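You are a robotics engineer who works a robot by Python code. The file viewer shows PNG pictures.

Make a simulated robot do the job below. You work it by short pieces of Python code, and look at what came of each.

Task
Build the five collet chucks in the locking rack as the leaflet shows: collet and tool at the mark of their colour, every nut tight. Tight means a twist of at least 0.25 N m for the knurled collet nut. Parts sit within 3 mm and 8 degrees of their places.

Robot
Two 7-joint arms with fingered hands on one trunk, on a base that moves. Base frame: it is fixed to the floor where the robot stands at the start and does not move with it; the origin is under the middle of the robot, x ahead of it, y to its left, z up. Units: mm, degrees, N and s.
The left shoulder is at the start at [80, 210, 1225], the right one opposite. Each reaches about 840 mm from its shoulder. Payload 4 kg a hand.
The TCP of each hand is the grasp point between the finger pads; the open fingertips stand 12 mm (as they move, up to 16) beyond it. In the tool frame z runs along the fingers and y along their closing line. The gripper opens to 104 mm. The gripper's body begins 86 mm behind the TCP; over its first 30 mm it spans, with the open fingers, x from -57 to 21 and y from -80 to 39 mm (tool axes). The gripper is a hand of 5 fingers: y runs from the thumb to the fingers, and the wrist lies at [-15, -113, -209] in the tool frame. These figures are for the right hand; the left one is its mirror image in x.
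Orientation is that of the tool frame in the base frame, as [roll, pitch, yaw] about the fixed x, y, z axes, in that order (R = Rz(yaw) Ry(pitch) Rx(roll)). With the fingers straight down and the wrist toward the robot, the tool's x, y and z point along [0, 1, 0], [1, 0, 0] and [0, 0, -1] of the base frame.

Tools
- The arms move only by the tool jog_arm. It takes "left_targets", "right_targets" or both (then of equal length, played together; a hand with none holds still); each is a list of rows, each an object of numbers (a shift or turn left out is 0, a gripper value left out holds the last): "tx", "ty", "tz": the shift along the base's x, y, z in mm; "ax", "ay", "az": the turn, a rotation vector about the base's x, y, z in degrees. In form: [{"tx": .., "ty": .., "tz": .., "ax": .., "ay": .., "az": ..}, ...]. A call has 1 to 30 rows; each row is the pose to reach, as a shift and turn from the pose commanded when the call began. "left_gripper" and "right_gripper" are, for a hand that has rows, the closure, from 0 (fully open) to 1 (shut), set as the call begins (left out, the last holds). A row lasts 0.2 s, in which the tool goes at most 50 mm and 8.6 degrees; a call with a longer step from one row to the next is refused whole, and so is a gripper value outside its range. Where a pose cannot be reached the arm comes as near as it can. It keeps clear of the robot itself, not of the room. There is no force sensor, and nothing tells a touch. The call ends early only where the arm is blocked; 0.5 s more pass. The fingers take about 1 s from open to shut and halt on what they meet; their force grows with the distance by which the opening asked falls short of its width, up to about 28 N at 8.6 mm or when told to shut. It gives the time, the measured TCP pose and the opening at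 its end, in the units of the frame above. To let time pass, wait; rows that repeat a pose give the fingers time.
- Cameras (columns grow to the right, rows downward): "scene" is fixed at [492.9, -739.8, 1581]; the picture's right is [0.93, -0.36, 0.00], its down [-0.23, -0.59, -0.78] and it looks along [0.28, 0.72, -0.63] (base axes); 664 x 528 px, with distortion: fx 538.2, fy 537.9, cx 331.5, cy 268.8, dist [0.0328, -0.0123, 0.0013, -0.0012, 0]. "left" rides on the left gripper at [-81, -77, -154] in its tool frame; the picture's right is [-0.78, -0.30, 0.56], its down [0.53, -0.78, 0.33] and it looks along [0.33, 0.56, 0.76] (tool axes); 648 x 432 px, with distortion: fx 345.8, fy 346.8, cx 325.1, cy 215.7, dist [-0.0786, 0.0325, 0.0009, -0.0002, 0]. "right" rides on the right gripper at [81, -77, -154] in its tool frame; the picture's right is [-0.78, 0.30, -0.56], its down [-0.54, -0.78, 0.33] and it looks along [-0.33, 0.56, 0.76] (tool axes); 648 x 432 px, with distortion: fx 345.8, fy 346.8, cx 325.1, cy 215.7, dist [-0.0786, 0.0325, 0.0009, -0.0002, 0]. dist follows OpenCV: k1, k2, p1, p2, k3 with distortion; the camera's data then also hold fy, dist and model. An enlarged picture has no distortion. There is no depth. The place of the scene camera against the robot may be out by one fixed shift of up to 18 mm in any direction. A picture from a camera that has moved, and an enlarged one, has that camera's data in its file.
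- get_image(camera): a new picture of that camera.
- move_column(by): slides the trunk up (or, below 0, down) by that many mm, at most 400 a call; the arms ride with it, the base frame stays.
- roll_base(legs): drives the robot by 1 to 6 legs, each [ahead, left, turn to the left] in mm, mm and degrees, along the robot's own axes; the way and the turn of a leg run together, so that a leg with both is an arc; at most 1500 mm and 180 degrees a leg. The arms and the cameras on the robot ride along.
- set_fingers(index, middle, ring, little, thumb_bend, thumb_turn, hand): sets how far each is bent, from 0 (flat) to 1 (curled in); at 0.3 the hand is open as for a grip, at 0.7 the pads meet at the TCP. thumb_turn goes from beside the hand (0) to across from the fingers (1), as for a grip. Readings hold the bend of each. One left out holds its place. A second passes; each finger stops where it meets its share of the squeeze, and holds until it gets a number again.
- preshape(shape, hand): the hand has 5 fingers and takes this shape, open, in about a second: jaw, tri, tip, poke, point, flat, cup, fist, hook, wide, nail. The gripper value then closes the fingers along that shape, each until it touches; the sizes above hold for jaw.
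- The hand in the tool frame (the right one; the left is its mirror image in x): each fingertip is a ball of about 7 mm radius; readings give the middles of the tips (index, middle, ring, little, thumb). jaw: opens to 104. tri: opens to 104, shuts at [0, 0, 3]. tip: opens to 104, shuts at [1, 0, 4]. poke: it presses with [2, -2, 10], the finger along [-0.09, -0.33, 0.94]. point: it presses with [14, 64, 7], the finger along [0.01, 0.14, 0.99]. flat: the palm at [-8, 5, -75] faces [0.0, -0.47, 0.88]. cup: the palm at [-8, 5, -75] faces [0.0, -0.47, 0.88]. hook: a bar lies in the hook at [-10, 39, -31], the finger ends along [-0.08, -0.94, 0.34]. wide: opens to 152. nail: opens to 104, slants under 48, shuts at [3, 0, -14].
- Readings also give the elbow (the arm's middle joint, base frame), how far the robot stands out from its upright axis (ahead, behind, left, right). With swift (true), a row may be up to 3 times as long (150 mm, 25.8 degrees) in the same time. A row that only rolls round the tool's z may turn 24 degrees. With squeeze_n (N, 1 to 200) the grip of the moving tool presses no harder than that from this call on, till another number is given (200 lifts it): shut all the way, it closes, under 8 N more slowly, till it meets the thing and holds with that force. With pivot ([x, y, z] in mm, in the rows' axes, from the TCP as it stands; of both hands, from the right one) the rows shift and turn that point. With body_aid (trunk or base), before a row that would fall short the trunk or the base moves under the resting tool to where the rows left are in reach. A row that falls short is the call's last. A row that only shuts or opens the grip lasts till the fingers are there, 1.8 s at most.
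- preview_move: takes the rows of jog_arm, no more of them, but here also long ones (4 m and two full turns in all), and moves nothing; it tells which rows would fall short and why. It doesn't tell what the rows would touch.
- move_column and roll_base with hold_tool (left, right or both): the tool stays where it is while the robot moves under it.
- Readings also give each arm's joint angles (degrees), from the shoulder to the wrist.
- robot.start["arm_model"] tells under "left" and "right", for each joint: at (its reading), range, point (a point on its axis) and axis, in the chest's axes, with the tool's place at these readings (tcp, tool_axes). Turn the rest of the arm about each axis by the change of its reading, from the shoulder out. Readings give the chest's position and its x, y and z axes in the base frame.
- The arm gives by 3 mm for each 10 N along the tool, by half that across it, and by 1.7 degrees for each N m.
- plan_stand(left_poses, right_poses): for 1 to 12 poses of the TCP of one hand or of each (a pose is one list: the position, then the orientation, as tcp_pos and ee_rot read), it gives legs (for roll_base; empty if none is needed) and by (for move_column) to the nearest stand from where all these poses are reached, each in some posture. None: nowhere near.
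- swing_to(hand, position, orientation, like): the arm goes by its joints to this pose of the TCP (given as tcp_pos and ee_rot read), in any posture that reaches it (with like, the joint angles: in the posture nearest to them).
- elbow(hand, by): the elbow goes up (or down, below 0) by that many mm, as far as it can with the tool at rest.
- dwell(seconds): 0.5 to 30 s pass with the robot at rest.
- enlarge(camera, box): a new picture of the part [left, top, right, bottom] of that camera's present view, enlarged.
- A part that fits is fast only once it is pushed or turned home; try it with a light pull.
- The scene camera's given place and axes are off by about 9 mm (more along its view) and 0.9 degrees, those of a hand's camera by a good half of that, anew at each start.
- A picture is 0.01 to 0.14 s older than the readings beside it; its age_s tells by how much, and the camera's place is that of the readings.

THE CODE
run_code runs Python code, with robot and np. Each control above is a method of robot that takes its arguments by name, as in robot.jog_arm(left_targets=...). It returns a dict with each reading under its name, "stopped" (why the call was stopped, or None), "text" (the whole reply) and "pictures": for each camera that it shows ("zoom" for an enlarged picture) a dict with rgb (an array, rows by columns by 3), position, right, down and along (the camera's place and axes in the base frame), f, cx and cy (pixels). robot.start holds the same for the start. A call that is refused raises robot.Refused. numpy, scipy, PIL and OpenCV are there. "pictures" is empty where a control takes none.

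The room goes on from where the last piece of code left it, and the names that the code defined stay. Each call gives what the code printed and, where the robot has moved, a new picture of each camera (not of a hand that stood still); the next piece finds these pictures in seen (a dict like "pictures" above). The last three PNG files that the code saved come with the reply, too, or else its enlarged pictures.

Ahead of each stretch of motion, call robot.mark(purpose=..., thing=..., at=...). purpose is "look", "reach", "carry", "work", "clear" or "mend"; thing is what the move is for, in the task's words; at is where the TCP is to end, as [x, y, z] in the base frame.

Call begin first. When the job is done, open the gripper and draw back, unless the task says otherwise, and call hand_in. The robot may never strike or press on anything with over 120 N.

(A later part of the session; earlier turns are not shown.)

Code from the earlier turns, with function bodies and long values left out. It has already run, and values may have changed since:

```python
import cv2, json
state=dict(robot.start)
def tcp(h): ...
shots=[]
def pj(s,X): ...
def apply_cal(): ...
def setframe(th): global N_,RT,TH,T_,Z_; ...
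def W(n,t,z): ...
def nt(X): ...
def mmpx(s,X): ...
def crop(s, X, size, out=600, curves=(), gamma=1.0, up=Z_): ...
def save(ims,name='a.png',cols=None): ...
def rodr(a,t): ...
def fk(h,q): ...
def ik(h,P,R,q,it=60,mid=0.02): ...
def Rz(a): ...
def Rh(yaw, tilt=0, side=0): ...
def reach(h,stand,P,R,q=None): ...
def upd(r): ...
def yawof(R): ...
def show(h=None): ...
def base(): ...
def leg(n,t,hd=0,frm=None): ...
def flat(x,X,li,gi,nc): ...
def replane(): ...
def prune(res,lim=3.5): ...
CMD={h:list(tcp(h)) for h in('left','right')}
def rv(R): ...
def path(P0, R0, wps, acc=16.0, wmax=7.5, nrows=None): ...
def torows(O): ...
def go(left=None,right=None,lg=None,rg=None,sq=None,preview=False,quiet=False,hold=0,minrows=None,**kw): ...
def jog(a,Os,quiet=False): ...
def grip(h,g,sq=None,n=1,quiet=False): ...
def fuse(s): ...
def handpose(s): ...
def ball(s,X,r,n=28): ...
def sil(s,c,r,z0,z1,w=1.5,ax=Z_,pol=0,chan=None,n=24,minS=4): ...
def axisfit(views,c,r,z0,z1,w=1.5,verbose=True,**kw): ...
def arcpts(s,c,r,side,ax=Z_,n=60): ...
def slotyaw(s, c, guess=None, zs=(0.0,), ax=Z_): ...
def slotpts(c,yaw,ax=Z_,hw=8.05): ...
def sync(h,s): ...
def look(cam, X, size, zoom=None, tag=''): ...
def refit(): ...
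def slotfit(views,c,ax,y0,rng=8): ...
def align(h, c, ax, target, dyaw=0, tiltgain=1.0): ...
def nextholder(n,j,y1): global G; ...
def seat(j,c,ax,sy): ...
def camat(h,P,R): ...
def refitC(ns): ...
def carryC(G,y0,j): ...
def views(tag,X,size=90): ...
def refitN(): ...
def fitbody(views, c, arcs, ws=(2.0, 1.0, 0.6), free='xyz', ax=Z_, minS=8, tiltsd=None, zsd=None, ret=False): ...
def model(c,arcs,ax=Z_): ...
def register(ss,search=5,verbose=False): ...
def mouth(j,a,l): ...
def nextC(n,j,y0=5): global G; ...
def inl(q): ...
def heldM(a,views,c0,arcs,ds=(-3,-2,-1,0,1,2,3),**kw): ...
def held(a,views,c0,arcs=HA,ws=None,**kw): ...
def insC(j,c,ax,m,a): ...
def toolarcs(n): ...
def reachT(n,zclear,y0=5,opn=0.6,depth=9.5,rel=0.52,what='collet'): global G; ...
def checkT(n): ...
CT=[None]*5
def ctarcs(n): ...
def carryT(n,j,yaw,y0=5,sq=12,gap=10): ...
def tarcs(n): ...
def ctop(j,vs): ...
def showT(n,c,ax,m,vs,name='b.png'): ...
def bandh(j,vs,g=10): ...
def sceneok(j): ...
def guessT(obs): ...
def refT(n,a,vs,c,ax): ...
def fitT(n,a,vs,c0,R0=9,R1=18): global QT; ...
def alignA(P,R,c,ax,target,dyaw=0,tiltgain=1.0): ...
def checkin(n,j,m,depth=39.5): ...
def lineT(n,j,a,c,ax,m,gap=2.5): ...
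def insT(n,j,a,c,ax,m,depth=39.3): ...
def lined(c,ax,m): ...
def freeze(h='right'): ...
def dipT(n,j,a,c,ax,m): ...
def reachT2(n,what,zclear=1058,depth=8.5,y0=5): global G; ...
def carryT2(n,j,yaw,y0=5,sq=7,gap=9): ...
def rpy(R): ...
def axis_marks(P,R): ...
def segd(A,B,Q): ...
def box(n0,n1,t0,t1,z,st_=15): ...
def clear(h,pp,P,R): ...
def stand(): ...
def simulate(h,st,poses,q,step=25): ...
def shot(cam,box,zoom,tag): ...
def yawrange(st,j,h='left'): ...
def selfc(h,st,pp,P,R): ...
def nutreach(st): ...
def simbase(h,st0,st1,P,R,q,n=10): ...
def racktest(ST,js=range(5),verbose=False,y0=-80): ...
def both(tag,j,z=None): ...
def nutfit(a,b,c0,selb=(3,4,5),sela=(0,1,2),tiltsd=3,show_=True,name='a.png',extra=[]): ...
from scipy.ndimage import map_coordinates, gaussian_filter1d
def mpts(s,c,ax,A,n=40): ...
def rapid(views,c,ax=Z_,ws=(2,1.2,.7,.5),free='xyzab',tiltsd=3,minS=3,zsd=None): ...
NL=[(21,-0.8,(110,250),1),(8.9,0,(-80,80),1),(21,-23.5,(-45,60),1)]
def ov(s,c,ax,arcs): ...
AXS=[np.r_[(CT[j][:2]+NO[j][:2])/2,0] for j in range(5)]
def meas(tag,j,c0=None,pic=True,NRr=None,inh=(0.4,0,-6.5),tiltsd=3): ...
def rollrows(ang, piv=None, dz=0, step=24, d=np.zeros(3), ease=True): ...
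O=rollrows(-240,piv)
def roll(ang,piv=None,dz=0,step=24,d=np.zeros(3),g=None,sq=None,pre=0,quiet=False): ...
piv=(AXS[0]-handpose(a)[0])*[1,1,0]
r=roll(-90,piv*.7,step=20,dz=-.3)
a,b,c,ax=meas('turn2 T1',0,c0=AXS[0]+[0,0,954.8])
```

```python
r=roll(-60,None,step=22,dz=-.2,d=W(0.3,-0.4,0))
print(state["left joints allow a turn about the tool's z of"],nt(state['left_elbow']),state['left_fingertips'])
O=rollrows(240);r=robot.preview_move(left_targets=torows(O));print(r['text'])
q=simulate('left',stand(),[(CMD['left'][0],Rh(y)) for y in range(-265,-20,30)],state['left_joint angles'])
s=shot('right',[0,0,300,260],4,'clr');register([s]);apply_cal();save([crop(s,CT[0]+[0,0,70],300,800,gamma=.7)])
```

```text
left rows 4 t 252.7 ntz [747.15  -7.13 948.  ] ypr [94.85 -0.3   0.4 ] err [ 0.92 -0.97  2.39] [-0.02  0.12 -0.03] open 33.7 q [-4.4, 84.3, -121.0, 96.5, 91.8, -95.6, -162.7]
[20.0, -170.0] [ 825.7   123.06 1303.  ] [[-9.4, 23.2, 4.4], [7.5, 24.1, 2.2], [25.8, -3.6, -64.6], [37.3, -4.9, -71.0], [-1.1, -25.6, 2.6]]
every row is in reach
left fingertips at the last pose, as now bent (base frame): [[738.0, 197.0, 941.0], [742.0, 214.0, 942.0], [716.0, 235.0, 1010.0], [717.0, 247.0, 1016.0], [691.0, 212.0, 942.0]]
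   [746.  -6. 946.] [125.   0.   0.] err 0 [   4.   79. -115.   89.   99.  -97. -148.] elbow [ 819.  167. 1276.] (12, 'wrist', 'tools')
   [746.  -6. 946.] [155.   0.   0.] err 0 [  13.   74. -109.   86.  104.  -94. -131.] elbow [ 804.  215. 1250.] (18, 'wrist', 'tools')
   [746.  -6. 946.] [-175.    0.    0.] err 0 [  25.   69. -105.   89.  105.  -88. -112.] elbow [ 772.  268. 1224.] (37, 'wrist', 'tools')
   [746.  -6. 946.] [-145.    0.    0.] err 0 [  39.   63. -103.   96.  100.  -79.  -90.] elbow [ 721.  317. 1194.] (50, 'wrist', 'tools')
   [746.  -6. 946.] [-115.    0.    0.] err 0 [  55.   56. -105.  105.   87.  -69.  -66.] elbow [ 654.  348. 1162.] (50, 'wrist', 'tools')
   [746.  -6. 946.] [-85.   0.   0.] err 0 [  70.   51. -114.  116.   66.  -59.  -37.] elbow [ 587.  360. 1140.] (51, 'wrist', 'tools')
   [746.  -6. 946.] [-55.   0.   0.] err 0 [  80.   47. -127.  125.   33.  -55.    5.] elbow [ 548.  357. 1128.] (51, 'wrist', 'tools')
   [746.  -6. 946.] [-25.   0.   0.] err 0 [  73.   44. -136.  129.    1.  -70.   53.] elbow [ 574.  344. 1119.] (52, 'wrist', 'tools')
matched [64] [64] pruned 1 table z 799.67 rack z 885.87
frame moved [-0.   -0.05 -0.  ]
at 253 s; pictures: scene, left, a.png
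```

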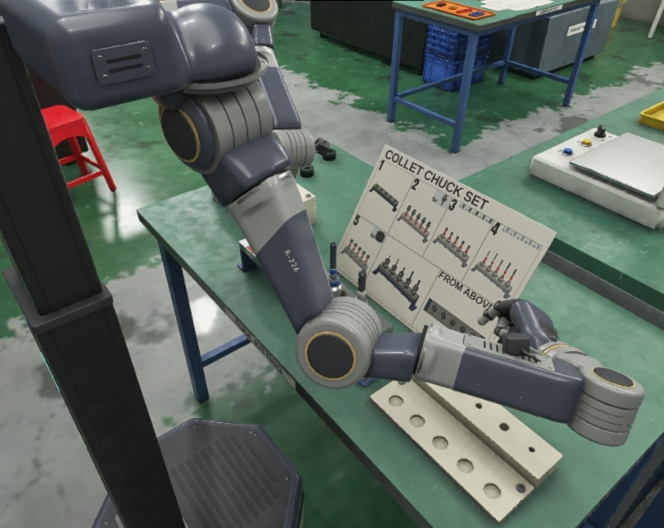

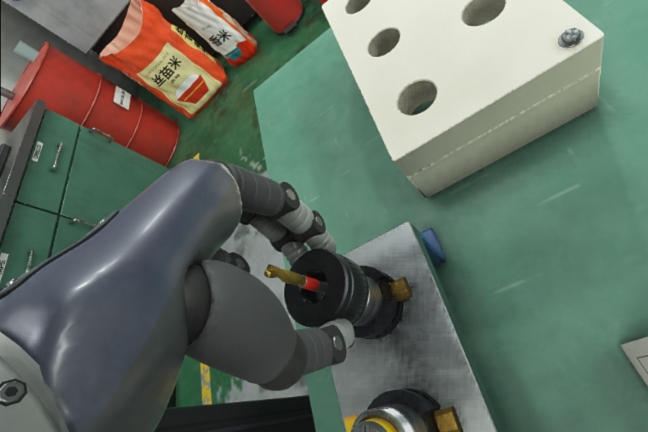

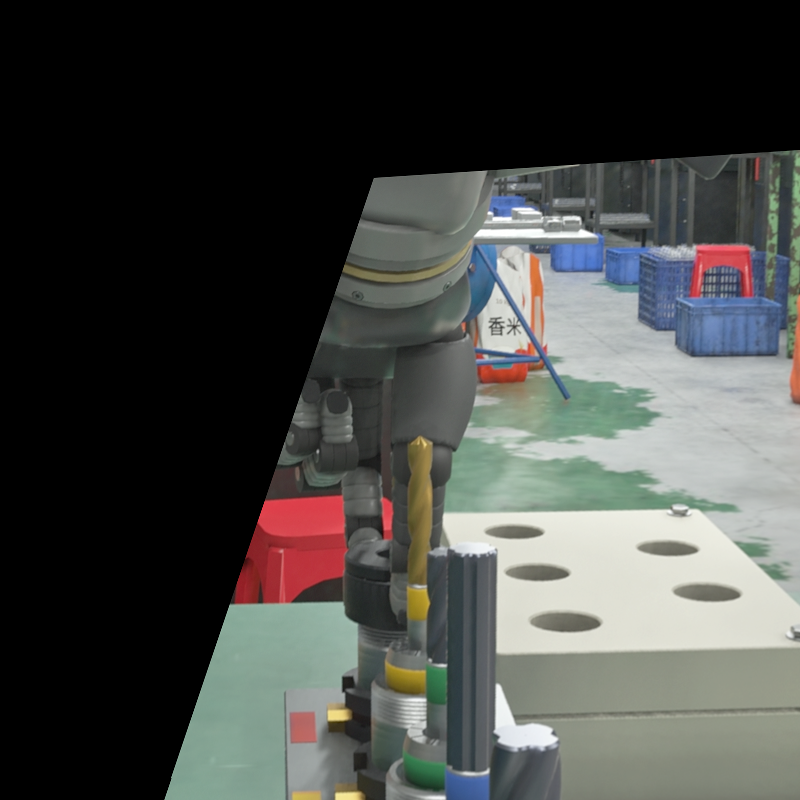

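```python
t0=state['t']
r=roll(240,None,step=24,dz=1.2,d=W(0.2,-0.8,0),g=0.47,pre=1)
print('dt',state['t']-t0,state["left joints allow a turn about the tool's z of"],nt(state['left_elbow']))
a,b,c,ax=meas('back1 T1',0,c0=AXS[0]+[0,0,954.5])
```

```text
left rows 12 t 257.6 ntz [746.5   -6.83 945.4 ] ypr [-25.25  -0.7    0.1 ] err [ 0.08  0.13 -1.41] [-0.32 -0.28 -0.14] open 54.3 q [80.6, 40.2, -139.3, 130.2, -1.8, -69.9, 47.2]
dt 4.900000000000034 [60.0, -60.0] [ 549.66  335.32 1098.6 ]
matched [36, 65] [36, 65] pruned 2 table z 799.67 rack z 885.88
frame moved [ 0.01 -0.04  0.01]
nut [746.39  -7.16 954.66] off [-0.41 -0.07] tilt [0.05 0.25] in hand [ 0.38  0.44 -9.47] [0.19 0.69] 125 {(162, 0): (30, -0.2, 0.09), (162, 1): (35, 0.12, 0.22), (162, 2): (38, -0.04, 0.03), (163, 0): (23, -0.06, 0.1), (163, 1): (25, -0.04, 0.1), (163, 2): (34, -0.03, 0.09), (163, 3): (19, -0.02, 0.09), (163, 4): (8, -0.09, 0.19)}
  tips [-9.1, 34.1, 3.2] [8.1, 34.0, 3.1] [0.4, -36.6, 2.7] hand [745.95  -7.37 945.18] [-25.27  -0.74  -0.05]
at 258 s; pictures: scene, left, a.png
```

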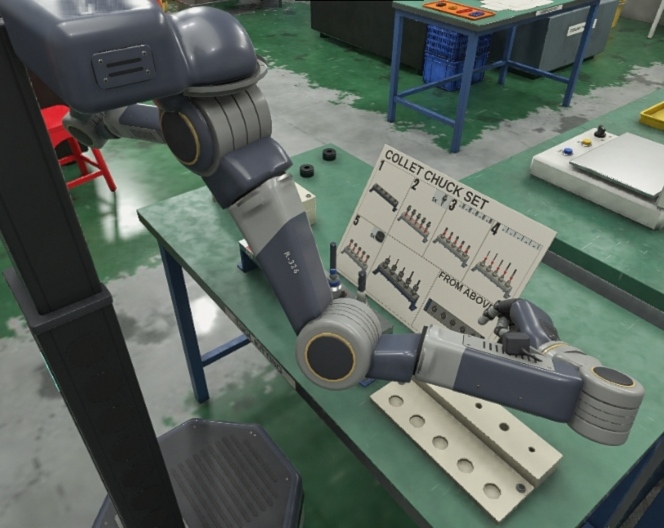

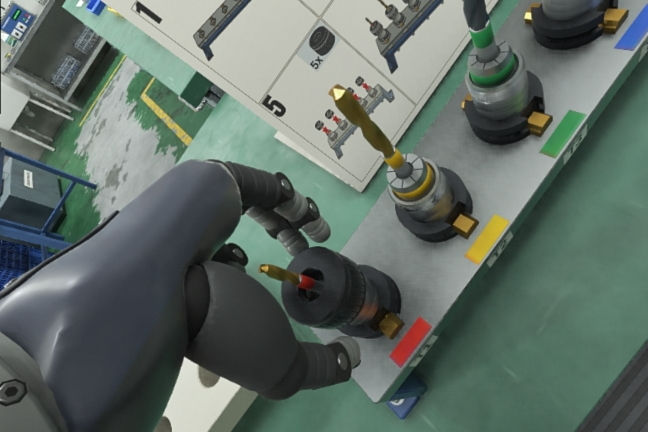

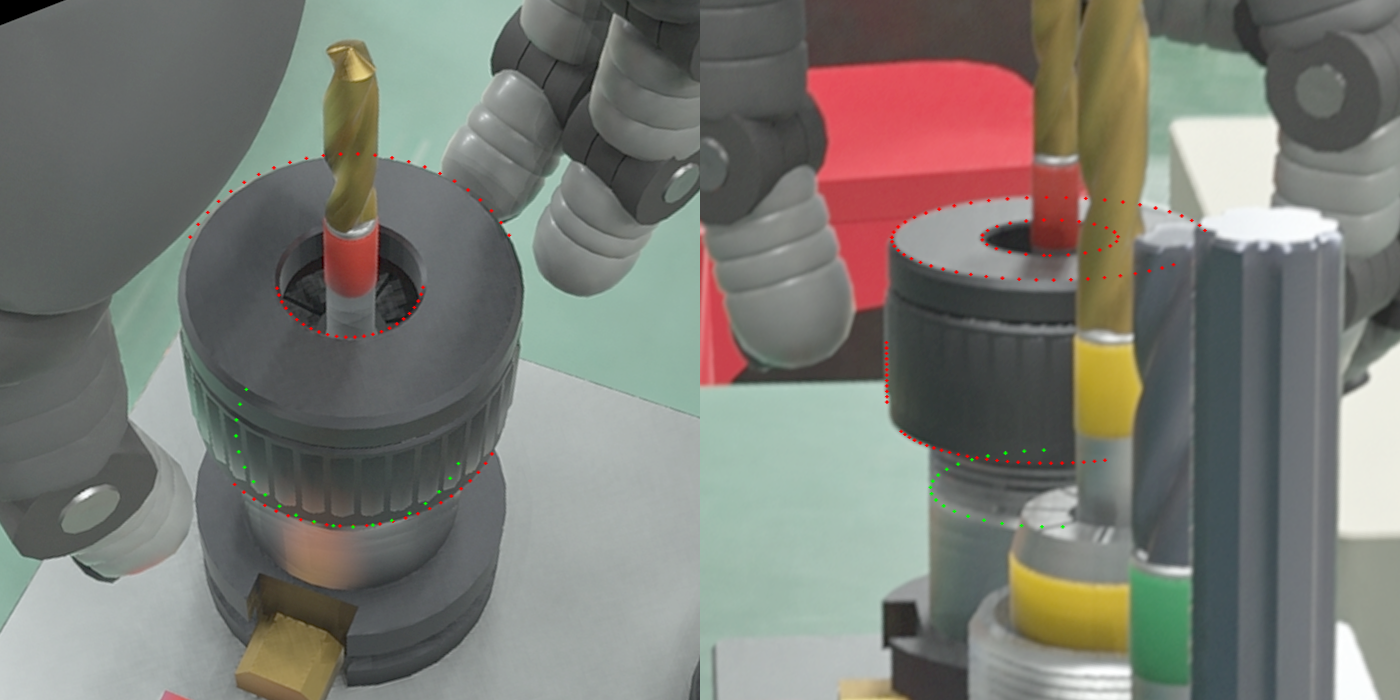

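```python
def roll(ang,piv=None,dz=0,step=24,d=np.zeros(3),g=None,sq=None,pre=0,quiet=False):
    # the grip change overlaps with a slow start of the roll
    if pre:
        p=np.sign(ang)*0.6*np.arange(1,pre+1)**1.5;O=rollrows(ang-p[-1],piv,dz,step,d);O[:,5]+=p[-1];O=np.vstack([np.c_[np.zeros((pre,5)),p],O])
    else: O=rollrows(ang,piv,dz,step,d)
    a={'left_targets':torows(O)}
    if g is not None: a['left_gripper']=g
    if sq is not None: a['squeeze_n']=sq
    t0=state['t'];r=jog(a,{'left':O},True);P,R=tcp('left')
    if not quiet: print('roll',ang,'rows',len(O),'dt %.1f'%(state['t']-t0),'ntz',nt(P),'yaw',yawof(R),'err',nt(P-CMD['left'][0]),nt(rv(R@CMD['left'][1].T)),'open',state['left_opening'],'tips',[state['left_fingertips'][i] for i in(0,1,4)],'q',state['left_joint angles'])
    return r
ZN=[954.66]
for k in range(2):
    roll(-240,dz=-.6,g=1.0,sq=14,pre=3)
    roll(240,dz=.2,g=.47,pre=2)
    a,b,c,ax=meas('back T1',0,c0=AXS[0]+[0,0,ZN[-1]-1]);ZN.append(c[2]);print(ZN)
    if ZN[-2]-ZN[-1]<.7: break
```

```text
roll -240 rows 14 dt 4.0 ntz [746.36  -7.31 943.7 ] yaw [94.25 -0.3   0.1 ] err [-0.06 -0.35 -2.51] [ 0.   -0.18 -0.63] open 32.3 tips [[-9.4, 24.5, 4.3], [9.2, 23.2, 3.9], [-1.0, -25.4, 2.5]] q [-5.2, 85.3, -122.4, 96.9, 92.6, -94.0, -162.6]
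roll 240 rows 13 dt 3.6 ntz [746.5   -6.51 945.4 ] yaw [-24.85  -0.6    0.2 ] err [ 0.07  0.44 -1.01] [-0.19 -0.23  0.26] open 56.3 tips [[-9.8, 35.5, 4.4], [9.0, 34.9, 4.3], [0.2, -36.1, 2.9]] q [81.3, 39.6, -139.4, 130.1, -2.0, -70.2, 46.7]
matched [37, 66] [36, 64] pruned 4 table z 799.66 rack z 885.87
frame moved [ 0.02 -0.03 -0.  ]
nut [746.47  -7.   953.78] off [-0.34  0.1 ] tilt [0.15 0.18] in hand [-0.33  0.2  -7.78] [0.32 0.68] 137 {(164, 0): (32, -0.27, 0.03), (164, 1): (32, 0.06, 0.18), (164, 2): (39, -0.03, 0.04), (165, 0): (21, -0.03, 0.11), (165, 1): (23, 0.01, 0.08), (165, 2): (30, -0.01, 0.09), (165, 3): (32, -0.02, 0.09), (165, 4): (8, 0.04, 0.09)}
  tips [-9.8, 35.5, 4.4] [9.0, 34.9, 4.3] [0.2, -36.1, 2.9] hand [746.51  -6.65 946.  ] [-24.82  -0.62   0.1 ]
[954.66, np.float64(953.781974129658)]
roll -240 rows 14 dt 3.9 ntz [746.6   -6.86 943.7 ] yaw [94.85 -0.3   0.1 ] err [ 0.18  0.1  -2.11] [ 0.   -0.18 -0.03] open 32.6 tips [[-8.7, 22.9, 3.9], [8.9, 23.4, 3.5], [0.3, -26.2, 3.4]] q [-4.8, 84.7, -121.7, 96.7, 92.1, -94.9, -162.1]
roll 240 rows 13 dt 3.6 ntz [747.22  -7.57 945.  ] yaw [-25.05  -0.7    0.1 ] err [ 0.8  -0.61 -1.01] [-0.32 -0.28  0.06] open 55.7 tips [[-8.4, 35.4, 5.4], [8.9, 35.4, 4.0], [0.2, -35.4, 3.0]] q [81.6, 39.7, -139.7, 130.1, -2.1, -69.9, 46.7]
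matched [38, 67] [37, 65] pruned 4 table z 799.65 rack z 885.87
frame moved [ 0.03 -0.02 -0.01]
nut [746.46  -6.92 952.83] off [-0.37  0.19] tilt [0.3  0.09] in hand [ 0.06  0.14 -7.41] [0.23 0.99] 132 {(166, 0): (31, -0.24, 0.05), (166, 1): (34, 0.08, 0.22), (166, 2): (39, -0.04, 0.03), (167, 0): (23, -0.04, 0.12), (167, 1): (26, -0.03, 0.05), (167, 2): (30, -0.01, 0.12), (167, 3): (24, -0.0, 0.1), (167, 4): (11, 0.03, 0.1)}
  tips [-8.4, 35.4, 5.4] [8.9, 35.4, 4.0] [0.2, -35.4, 3.0] hand [746.4   -6.95 945.42] [-24.92  -0.75   0.02]
[954.66, np.float64(953.781974129658), np.float64(952.825662848703)]
at 273 s; pictures: scene, a.png
```

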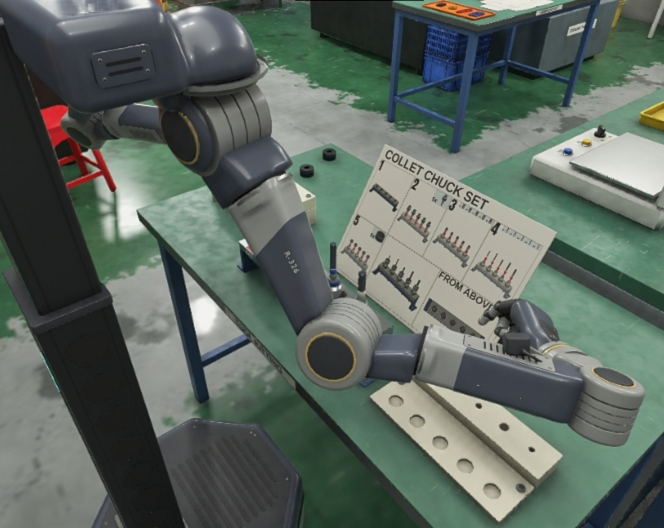

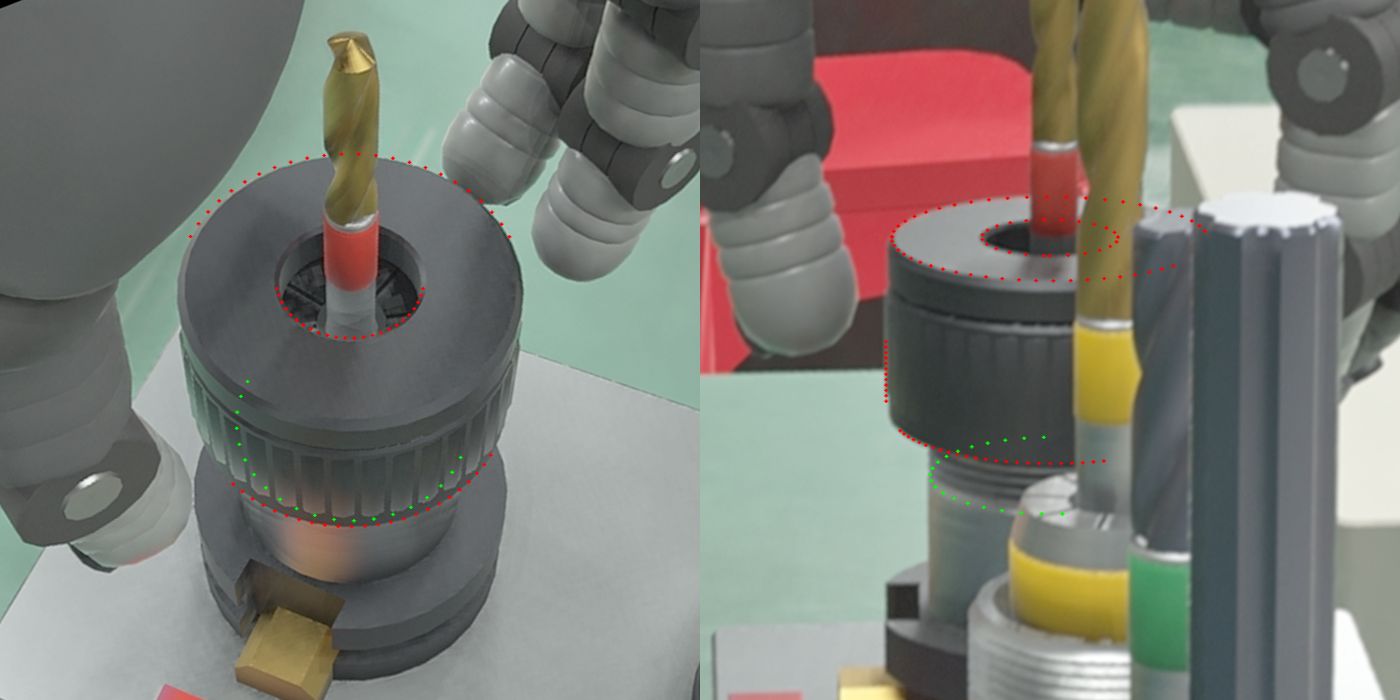

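```python
for k in range(2):
    roll(-240,dz=-2.2,g=1.0,sq=14,pre=3)
    e=shot('left',[230,100,648,432],3,'end');register([e]);apply_cal();print('  end yaw',yawof(handpose(e)[1]),nt(handpose(e)[0]))
    if abs(state['left_fingertips'][4][0])>3: break
    roll(240,dz=1.5,g=.47,pre=2)
    a,b,c,ax=meas('back T1',0,c0=AXS[0]+[0,0,ZN[-1]-1]);ZN.append(c[2]);print(np.round(ZN,2))
    if ZN[-2]-ZN[-1]<.7: break
```

```text
roll -240 rows 14 dt 3.8 ntz [745.74  -6.6  943.6 ] yaw [94.65 -0.6   0.2 ] err [-0.69  0.36 -0.21] [ 0.29 -0.05 -0.24] open 32.7 tips [[-8.6, 23.8, 3.3], [9.2, 23.7, 4.0], [-0.3, -26.0, 3.1]] q [-4.9, 84.4, -121.6, 96.6, 91.9, -95.2, -162.5]
matched [5] [5] pruned 0 table z 799.64 rack z 885.86
frame moved [-0.04 -0.05 -0.01]
  end yaw [94.52 -0.68  0.11] [745.81  -6.86 943.27]
roll 240 rows 13 dt 3.4 ntz [747.88  -7.45 944.7 ] yaw [-24.85  -0.7   -0.1 ] err [ 1.46 -0.5  -0.61] [-0.5  -0.19  0.26] open 55.8 tips [[-8.9, 34.8, 4.1], [9.4, 33.8, 3.2], [-0.5, -36.3, 2.9]] q [82.5, 39.0, -140.0, 129.9, -2.2, -69.8, 45.9]
matched [37, 66] [36, 64] pruned 4 table z 799.63 rack z 885.84
frame moved [ 0.01 -0.03 -0.01]
nut [746.45  -6.94 951.77] off [-0.34  0.26] tilt [0.34 0.18] in hand [ 0.31 -0.23 -6.79] [0.21 0.95] 131 {(169, 0): (32, -0.14, 0.07), (169, 1): (32, 0.14, 0.2), (169, 2): (38, -0.08, 0.05), (170, 0): (23, -0.0, 0.12), (170, 1): (26, -0.02, 0.08), (170, 2): (29, 0.0, 0.09), (170, 3): (17, 0.04, 0.05), (170, 4): (14, 0.01, 0.09)}
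  tips [-8.9, 34.8, 4.1] [9.4, 33.8, 3.2] [-0.5, -36.3, 2.9] hand [746.6   -7.36 944.99] [-24.81  -0.71  -0.09]
[954.66 953.78 952.83 951.77]
roll -240 rows 14 dt 3.9 ntz [746.05  -6.59 941.3 ] yaw [94.85 -0.8   0.1 ] err [-0.37  0.37 -1.81] [ 0.5  -0.13 -0.04] open 33.1 tips [[-9.1, 22.5, 3.6], [9.1, 23.2, 3.7], [-2.3, -26.1, 2.9]] q [-5.1, 84.5, -121.8, 96.3, 92.1, -95.1, -162.4]
matched [5] [4] pruned 0 table z 799.60 rack z 885.81
frame moved [-0.07 -0.01 -0.03]
  end yaw [94.78 -0.78  0.02] [746.93  -6.72 941.44]
roll 240 rows 13 dt 3.5 ntz [746.64  -7.08 943.3 ] yaw [-25.05  -0.7   -0.2 ] err [ 0.21 -0.12 -1.31] [-0.59 -0.15  0.07] open 55.6 tips [[-8.4, 35.4, 4.5], [8.2, 35.0, 3.8], [0.2, -34.7, 3.0]] q [83.2, 39.1, -140.4, 129.5, -2.2, -68.9, 45.6]
matched [36, 65] [37, 63] pruned 5 table z 799.59 rack z 885.81
frame moved [ 0.   -0.02 -0.01]
nut [746.29  -6.86 950.78] off [-0.44  0.37] tilt [0.23 0.35] in hand [-0.22 -0.89 -6.51] [0.29 0.89] 147 {(172, 0): (32, -0.17, 0.11), (172, 1): (30, 0.0, 0.12), (172, 2): (39, -0.02, 0.05), (173, 0): (24, -0.02, 0.14), (173, 1): (24, -0.0, 0.08), (173, 2): (28, -0.02, 0.07), (173, 3): (31, -0.04, 0.14), (173, 4): (14, -0.02, 0.05)}
  tips [-8.4, 35.4, 4.5] [8.2, 35.0, 3.8] [0.2, -34.7, 3.0] hand [747.27  -7.09 944.29] [-24.97  -0.83  -0.13]
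[954.66 953.78 952.83 951.77 950.78]
at 287 s; pictures: scene, a.png
```

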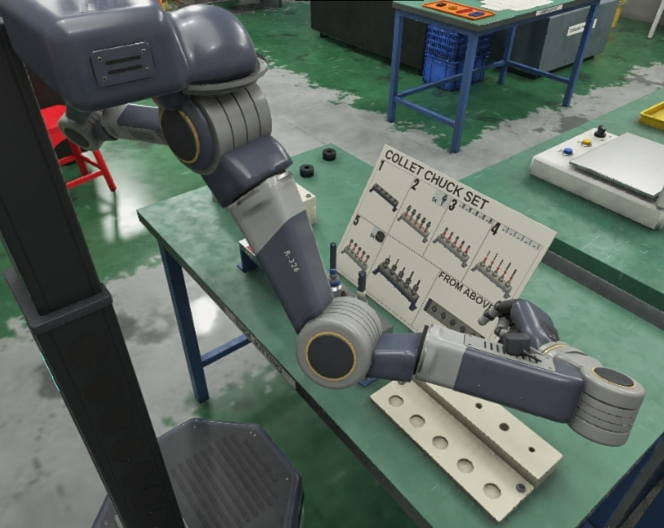

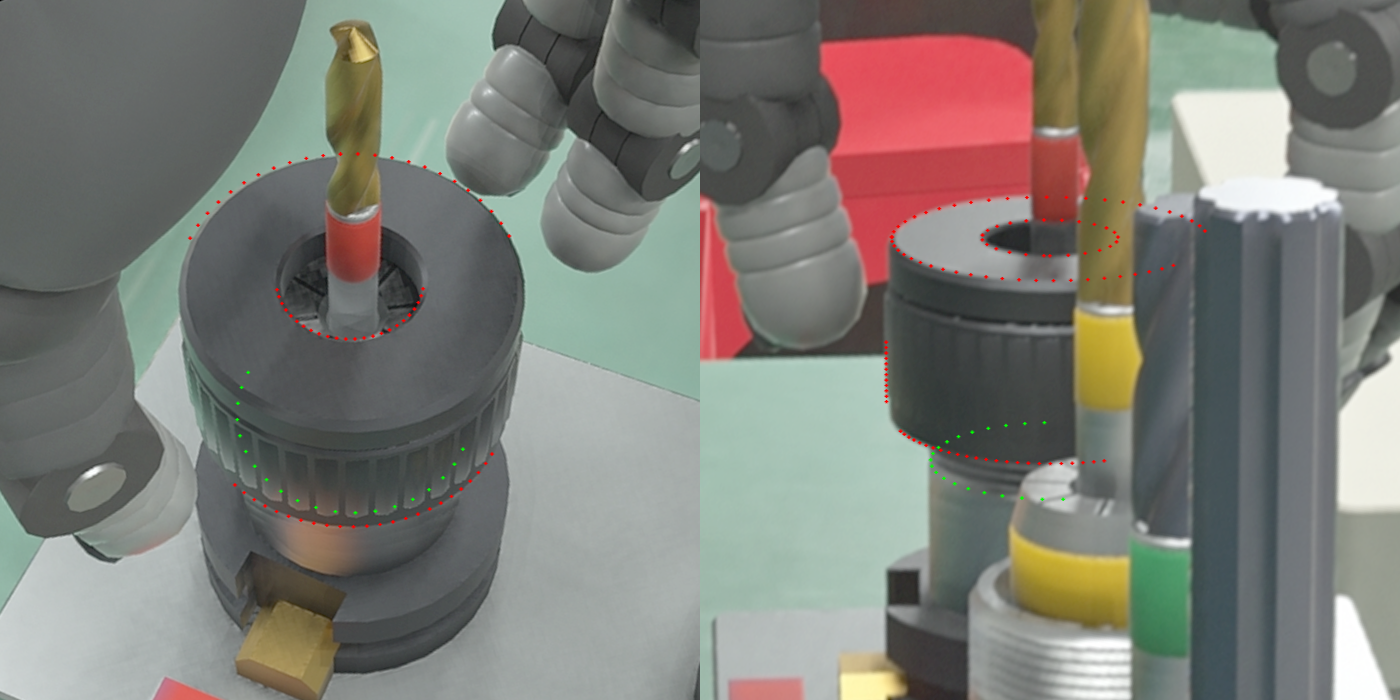

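```python
def unwrap(s,c,ax=Z_,r=21,span=60,zz=np.arange(-6,-24,-.25)):
    d=nt(s['p']-c);a0=np.degrees(np.arctan2(d[1],d[0]));th=a0+np.arange(-span,span,.25)
    P=c+r*(np.cos(np.radians(th))[None,:,None]*N_+np.sin(np.radians(th))[None,:,None]*T_)+zz[:,None,None]*ax;u=pj(s,P)
    return th,map_coordinates(s['img'].astype(np.float32).mean(2),[u[...,1],u[...,0]],order=1)
def ribs(s,c,N=None):
    th,I=unwrap(s,c,zz=np.arange(-11,-20,-.25),span=35);p=np.log(I+5).mean(0);p=(p-gaussian_filter1d(p,24))*np.hanning(len(p))
    if N is None: return sorted([(round(abs((p*np.exp(-1j*np.radians(th)*n)).sum()),2),n) for n in range(24,100)])[::-1][:6]
    F=(p*np.exp(-1j*np.radians(th)*N)).sum();return round((-np.degrees(np.angle(F))/N)%(360/N),2),round(abs(F),1)
print(ribs(a,c))
ims=[]
for s in shots:
    if s['cam']=='left' and s['tag'] in('back T1','back1 T1'):
        cc,_,_=rapid([(s,NL)],np.r_[c[:2],ZN[len(ims)]],free='xy');th,I=unwrap(s,cc);ims.append(cv2.resize(np.clip(255*(I/120)**.8,0,255).astype(np.uint8),None,fx=2,fy=2));print(ribs(s,cc,36),ribs(s,cc,40))
save(ims,cols=1)
```

```text
[(np.float64(3.1), 72), (np.float64(3.06), 71), (np.float64(3.0), 73), (np.float64(2.87), 70), (np.float64(2.75), 74), (np.float64(2.56), 69)]
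(np.float64(9.28), np.float64(1.6)) (np.float64(1.85), np.float64(1.0))
(np.float64(1.34), np.float64(1.7)) (np.float64(3.87), np.float64(1.1))
(np.float64(9.68), np.float64(1.6)) (np.float64(2.22), np.float64(1.1))
(np.float64(7.72), np.float64(1.8)) (np.float64(0.52), np.float64(1.2))
(np.float64(4.64), np.float64(1.8)) (np.float64(6.58), np.float64(1.3))
at 287 s; pictures: a.png
```

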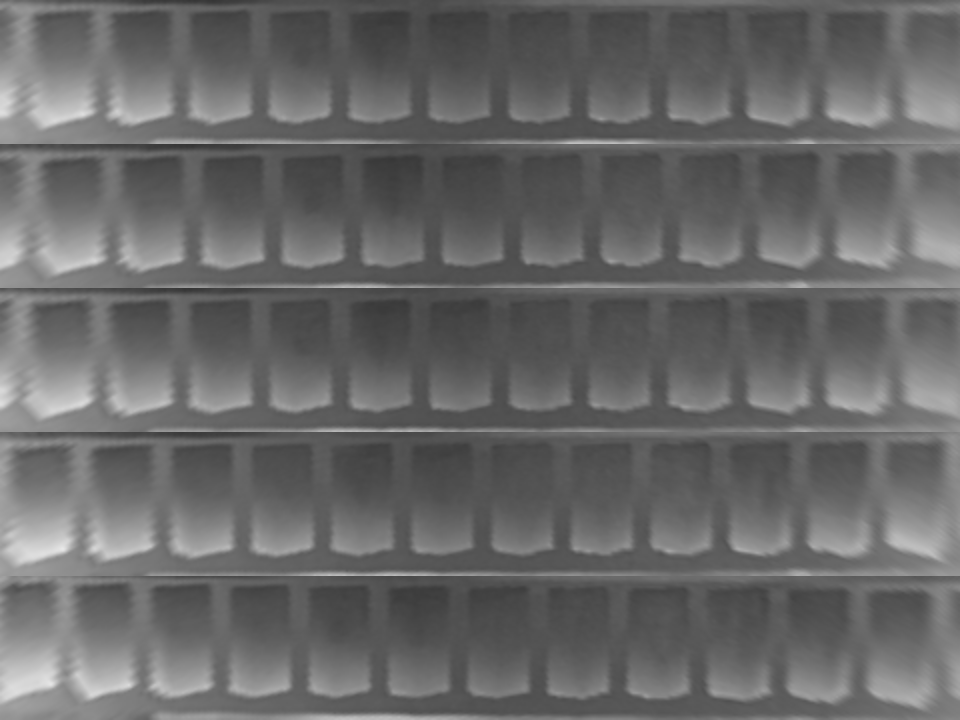

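```python
def ribs(s,c):
    th,I=unwrap(s,c,zz=np.arange(-9,-21,.25*-1),span=36);G=np.abs(np.gradient(gaussian_filter1d(gaussian_filter1d(np.log(I+5),2,axis=1),3,axis=0),axis=1)).mean(0);G=(G-G.mean())*np.hanning(len(G))
    F=(G*np.exp(-1j*np.radians(th)*36)).sum();ph=(-np.degrees(np.angle(F))/36)%10;y=yawof(handpose(s)[1])[0]
    return dict(world=round(float(ph),2),inhand=round(float((ph-y)%10),2),yaw=round(float(y),2),S=round(float(abs(F)),2))
print(ribs(a,c))
roll(-175,dz=-1.9,g=1.0,sq=14,pre=3)
a,b,c,ax=meas('fin T1',0,c0=AXS[0]+[0,0,950.1]);print(ribs(a,c))
```

```text
{'world': 0.55, 'inhand': 5.52, 'yaw': -24.97, 'S': 0.7}
roll -175 rows 12 dt 3.2 ntz [746.55  -7.37 942.  ] yaw [159.95  -0.8    0.2 ] err [ 0.13 -0.41 -0.71] [0.24 0.43 0.06] open 34.1 tips [[-8.4, 23.9, 4.4], [10.0, 22.4, 3.6], [-0.2, -26.1, 3.6]] q [13.1, 77.9, -113.0, 86.8, 109.5, -88.8, -128.5]
matched [9, 65] [8, 63] pruned 0 table z 799.61 rack z 885.83
frame moved [ 0.05 -0.03  0.02]
nut [746.43  -7.49 950.41] off [-0.34 -0.25] tilt [-0.31 -0.02] in hand [ 0.26 -0.66 -8.62] [0.31 0.95] 124 {(174, 0): (39, -0.28, 0.09), (174, 1): (34, 0.0, 0.13), (174, 2): (36, -0.06, 0.08), (175, 0): (19, -0.06, 0.16), (175, 1): (31, -0.1, 0.11), (175, 2): (31, -0.0, 0.11), (175, 3): (25, 0.04, 0.06), (175, 4): (16, -0.09, 0.14)}
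  tips [-8.4, 23.9, 4.4] [10.0, 22.4, 3.6] [-0.2, -26.1, 3.6] hand [745.81  -7.01 941.79] [159.84  -0.66   0.18]
{'world': 5.57, 'inhand': 5.73, 'yaw': 159.84, 'S': 0.96}
at 290 s; pictures: scene, left, a.png
```

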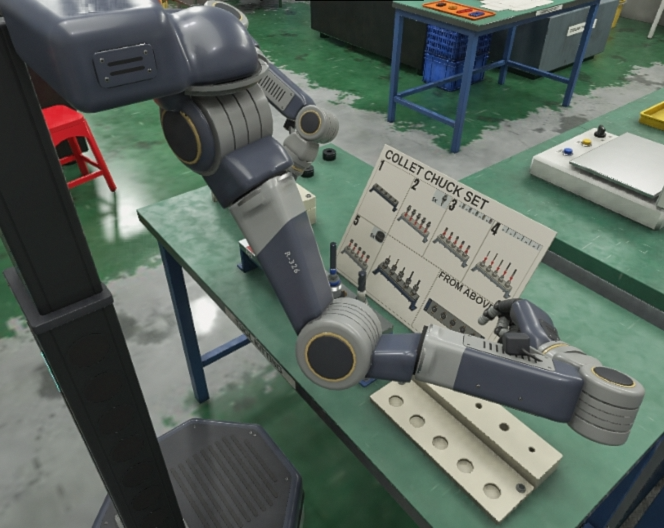

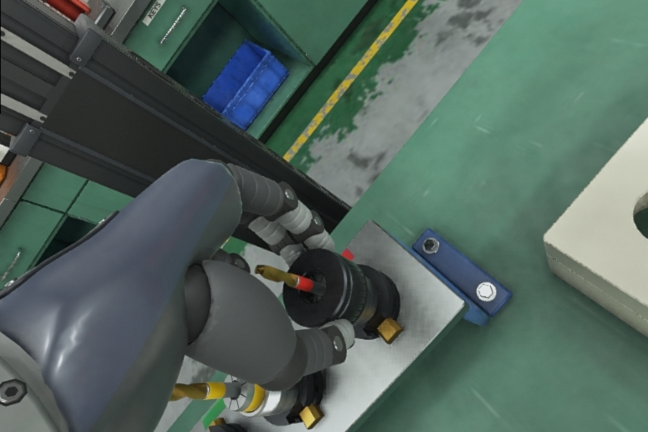

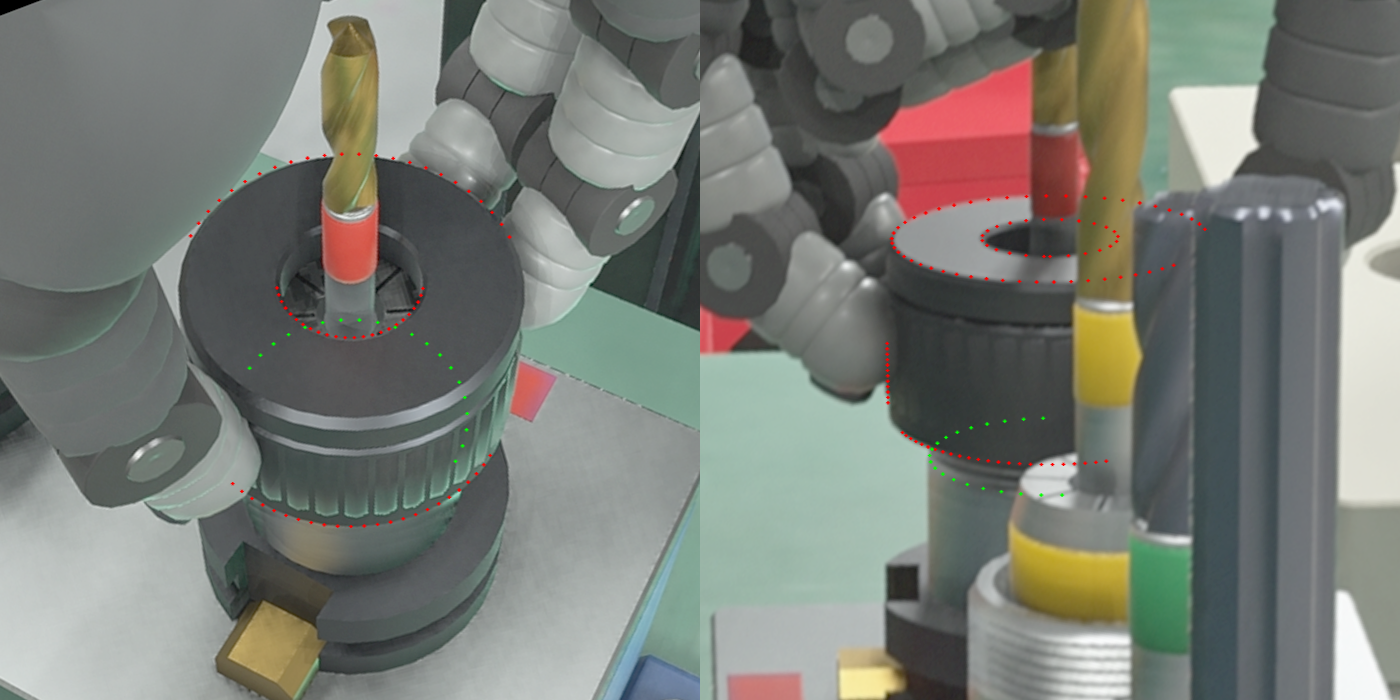

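```python
roll(-65,dz=-1.5,step=20)
e=shot('left',[230,0,648,432],3,'end');register([e]);apply_cal()
ce,_,q=rapid([(e,NL)],AXS[0]+[0,0,949.8],free='xy');print(nt(ce),ribs(e,ce),q)
save([crop(e,ce-[0,0,15],90,700,ov(e,ce,Z_,NL),gamma=.6)])
```

```text
roll -65 rows 5 dt 1.3 ntz [747.02  -7.19 940.2 ] yaw [94.75 -0.5   0.2 ] err [ 0.6  -0.24 -1.01] [ 0.19 -0.06 -0.14] open 34.6 tips [[-8.1, 23.6, 4.0], [9.9, 22.4, 2.3], [0.8, -26.0, 2.0]] q [-3.7, 82.8, -120.1, 96.4, 90.3, -96.8, -162.6]
matched [6] [6] pruned 2 table z 799.64 rack z 885.88
frame moved [0.11 0.02 0.04]
[745.01  -7.66 949.8 ] {'world': 8.48, 'inhand': 3.56, 'yaw': 94.92, 'S': 0.49} {(176, 0): (39, -0.2, 0.07), (176, 1): (33, -0.03, 0.1), (176, 2): (38, -0.01, 0.06)}
at 292 s; pictures: scene, left, a.png
```

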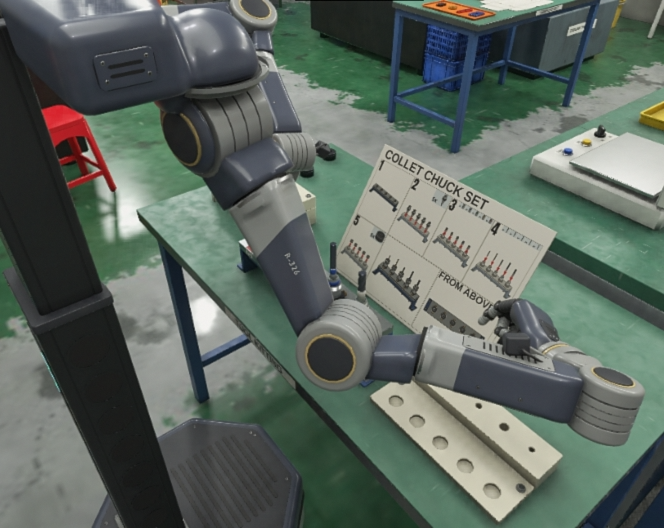

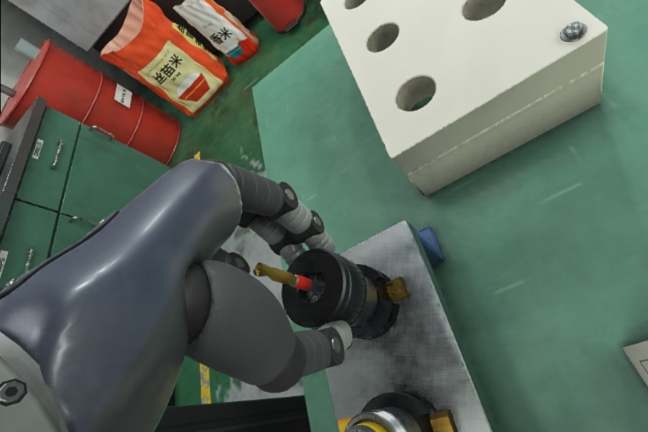

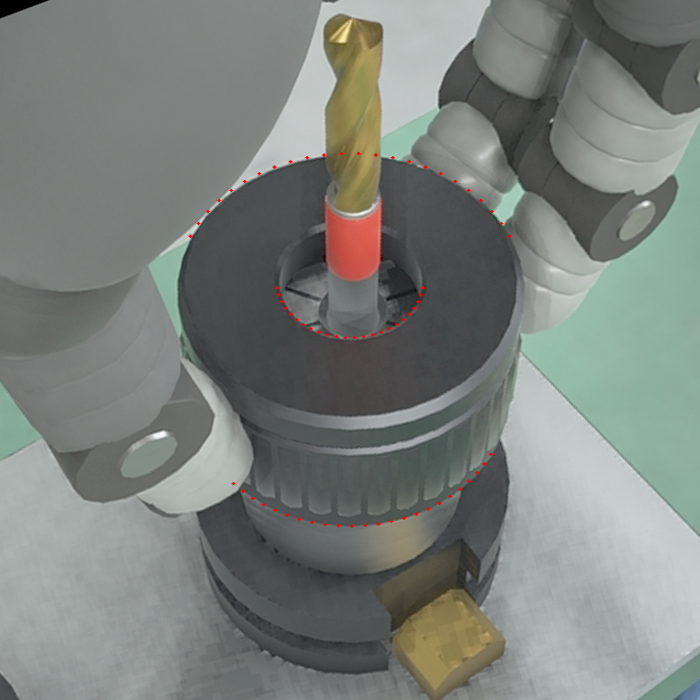

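```python
roll(240,dz=2.0,g=.47,pre=2)
a,b,c,ax=meas('back T1',0,c0=AXS[0]+[0,0,949.8]);ZN.append(c[2]);print(np.round(ZN,2),ribs(a,c))
```

```text
roll 240 rows 13 dt 3.5 ntz [745.78  -6.82 943.1 ] yaw [-25.25  -0.6   -0.1 ] err [-0.65  0.14 -0.11] [-0.46 -0.1  -0.14] open 54.7 tips [[-8.0, 34.2, 4.4], [9.3, 35.2, 3.9], [-0.4, -35.5, 3.5]] q [84.2, 38.7, -141.1, 129.6, -2.3, -68.9, 44.8]
matched [35, 64] [34, 64] pruned 4 table z 799.66 rack z 885.89
frame moved [-0.    0.02  0.01]
nut [746.52  -6.86 949.92] off [-0.35  0.33] tilt [0.25 0.3 ] in hand [ 0.05  0.71 -7.25] [0.23 0.74] 138 {(177, 0): (33, -0.18, 0.1), (177, 1): (23, 0.08, 0.19), (177, 2): (40, -0.01, 0.03), (178, 0): (21, 0.08, 0.17), (178, 1): (24, -0.03, 0.11), (178, 2): (32, -0.04, 0.11), (178, 3): (26, -0.01, 0.09), (178, 4): (18, -0.01, 0.02)}
  tips [-8.0, 34.2, 4.4] [9.3, 35.2, 3.9] [-0.4, -35.5, 3.5] hand [745.92  -6.65 942.66] [-25.19  -0.64  -0.15]
[954.66 953.78 952.83 951.77 950.78 949.92] {'world': 8.35, 'inhand': 3.53, 'yaw': -25.19, 'S': 0.67}
at 295 s; pictures: scene, left, a.png
```

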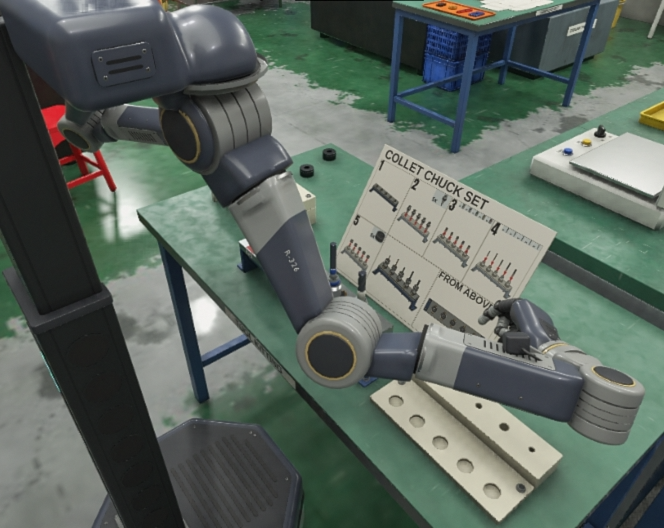

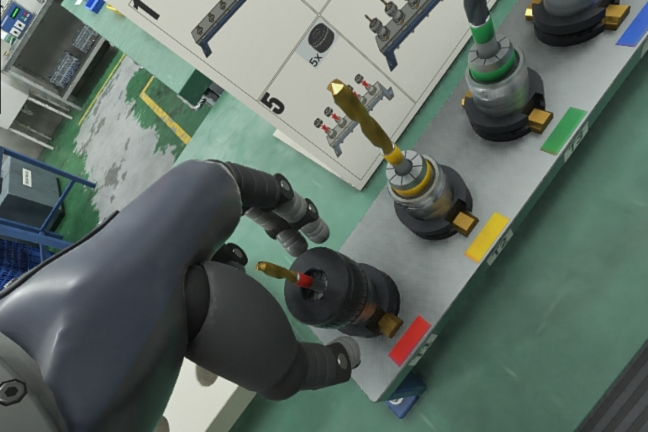

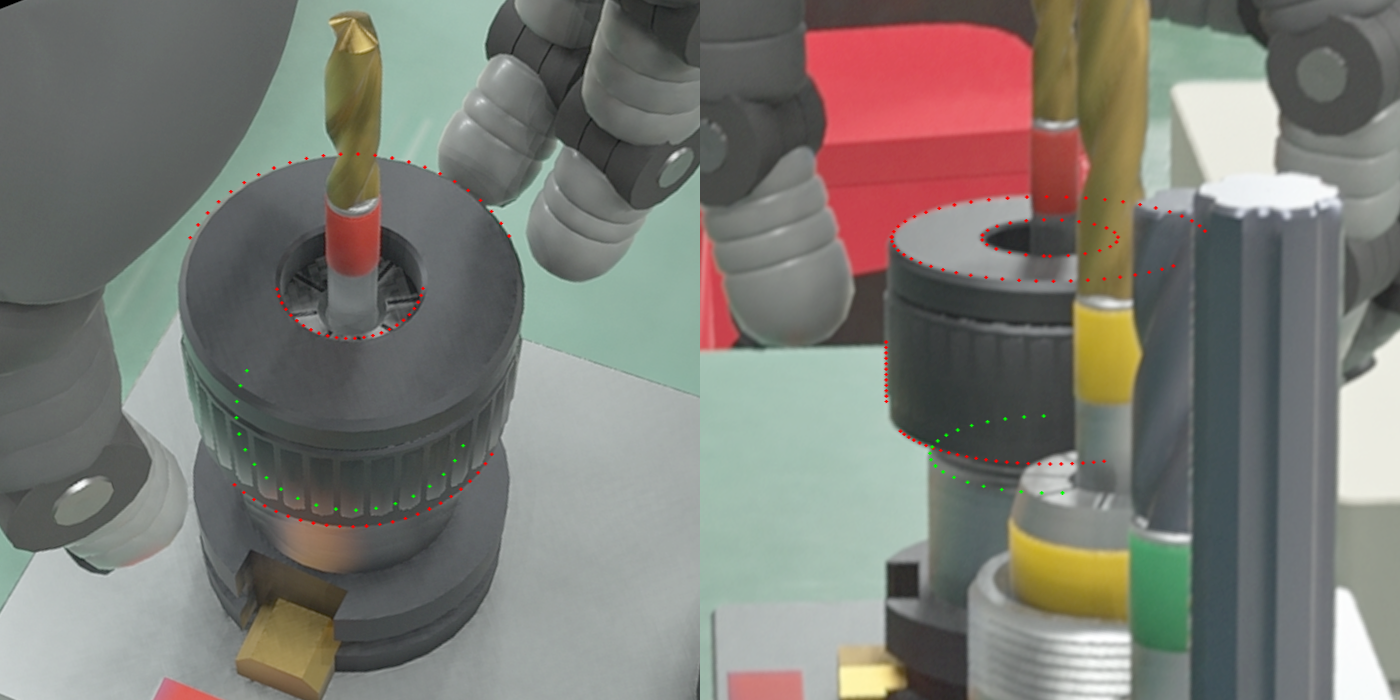

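```python
roll(-175,dz=-2.8,g=1.0,sq=14,pre=3)
a,b,c,ax=meas('fin T1',0,c0=AXS[0]+[0,0,949.2]);print(ribs(a,c))
```

```text
roll -175 rows 12 dt 3.1 ntz [746.01  -8.14 939.7 ] yaw [160.35  -0.5    0.4 ] err [-0.42 -1.18 -0.71] [-0.05  0.22  0.46] open 34.0 tips [[-9.2, 23.0, 4.0], [9.7, 22.0, 5.2], [-4.9, -26.0, 3.0]] q [14.1, 76.4, -111.5, 87.1, 107.7, -89.9, -127.8]
matched [9, 65] [9, 63] pruned 1 table z 799.68 rack z 885.90
frame moved [-0.02 -0.01  0.01]
nut [746.82  -7.44 949.75] off [-0.04 -0.23] tilt [-0.72  0.06] in hand [ 0.27 -0.71 -9.7 ] [0.55 1.05] 127 {(179, 0): (29, -0.22, 0.09), (179, 1): (32, -0.1, 0.12), (179, 2): (36, -0.01, 0.05), (180, 0): (20, -0.0, 0.09), (180, 1): (26, -0.04, 0.1), (180, 2): (31, -0.04, 0.13), (180, 3): (25, -0.02, 0.08), (180, 4): (13, -0.17, 0.19)}
  tips [-9.2, 23.0, 4.0] [9.7, 22.0, 5.2] [-4.9, -26.0, 3.0] hand [746.16  -6.99 940.05] [160.27  -0.36   0.37]
{'world': 0.94, 'inhand': 0.67, 'yaw': 160.27, 'S': 0.25}
at 298 s; pictures: scene, left, a.png
```

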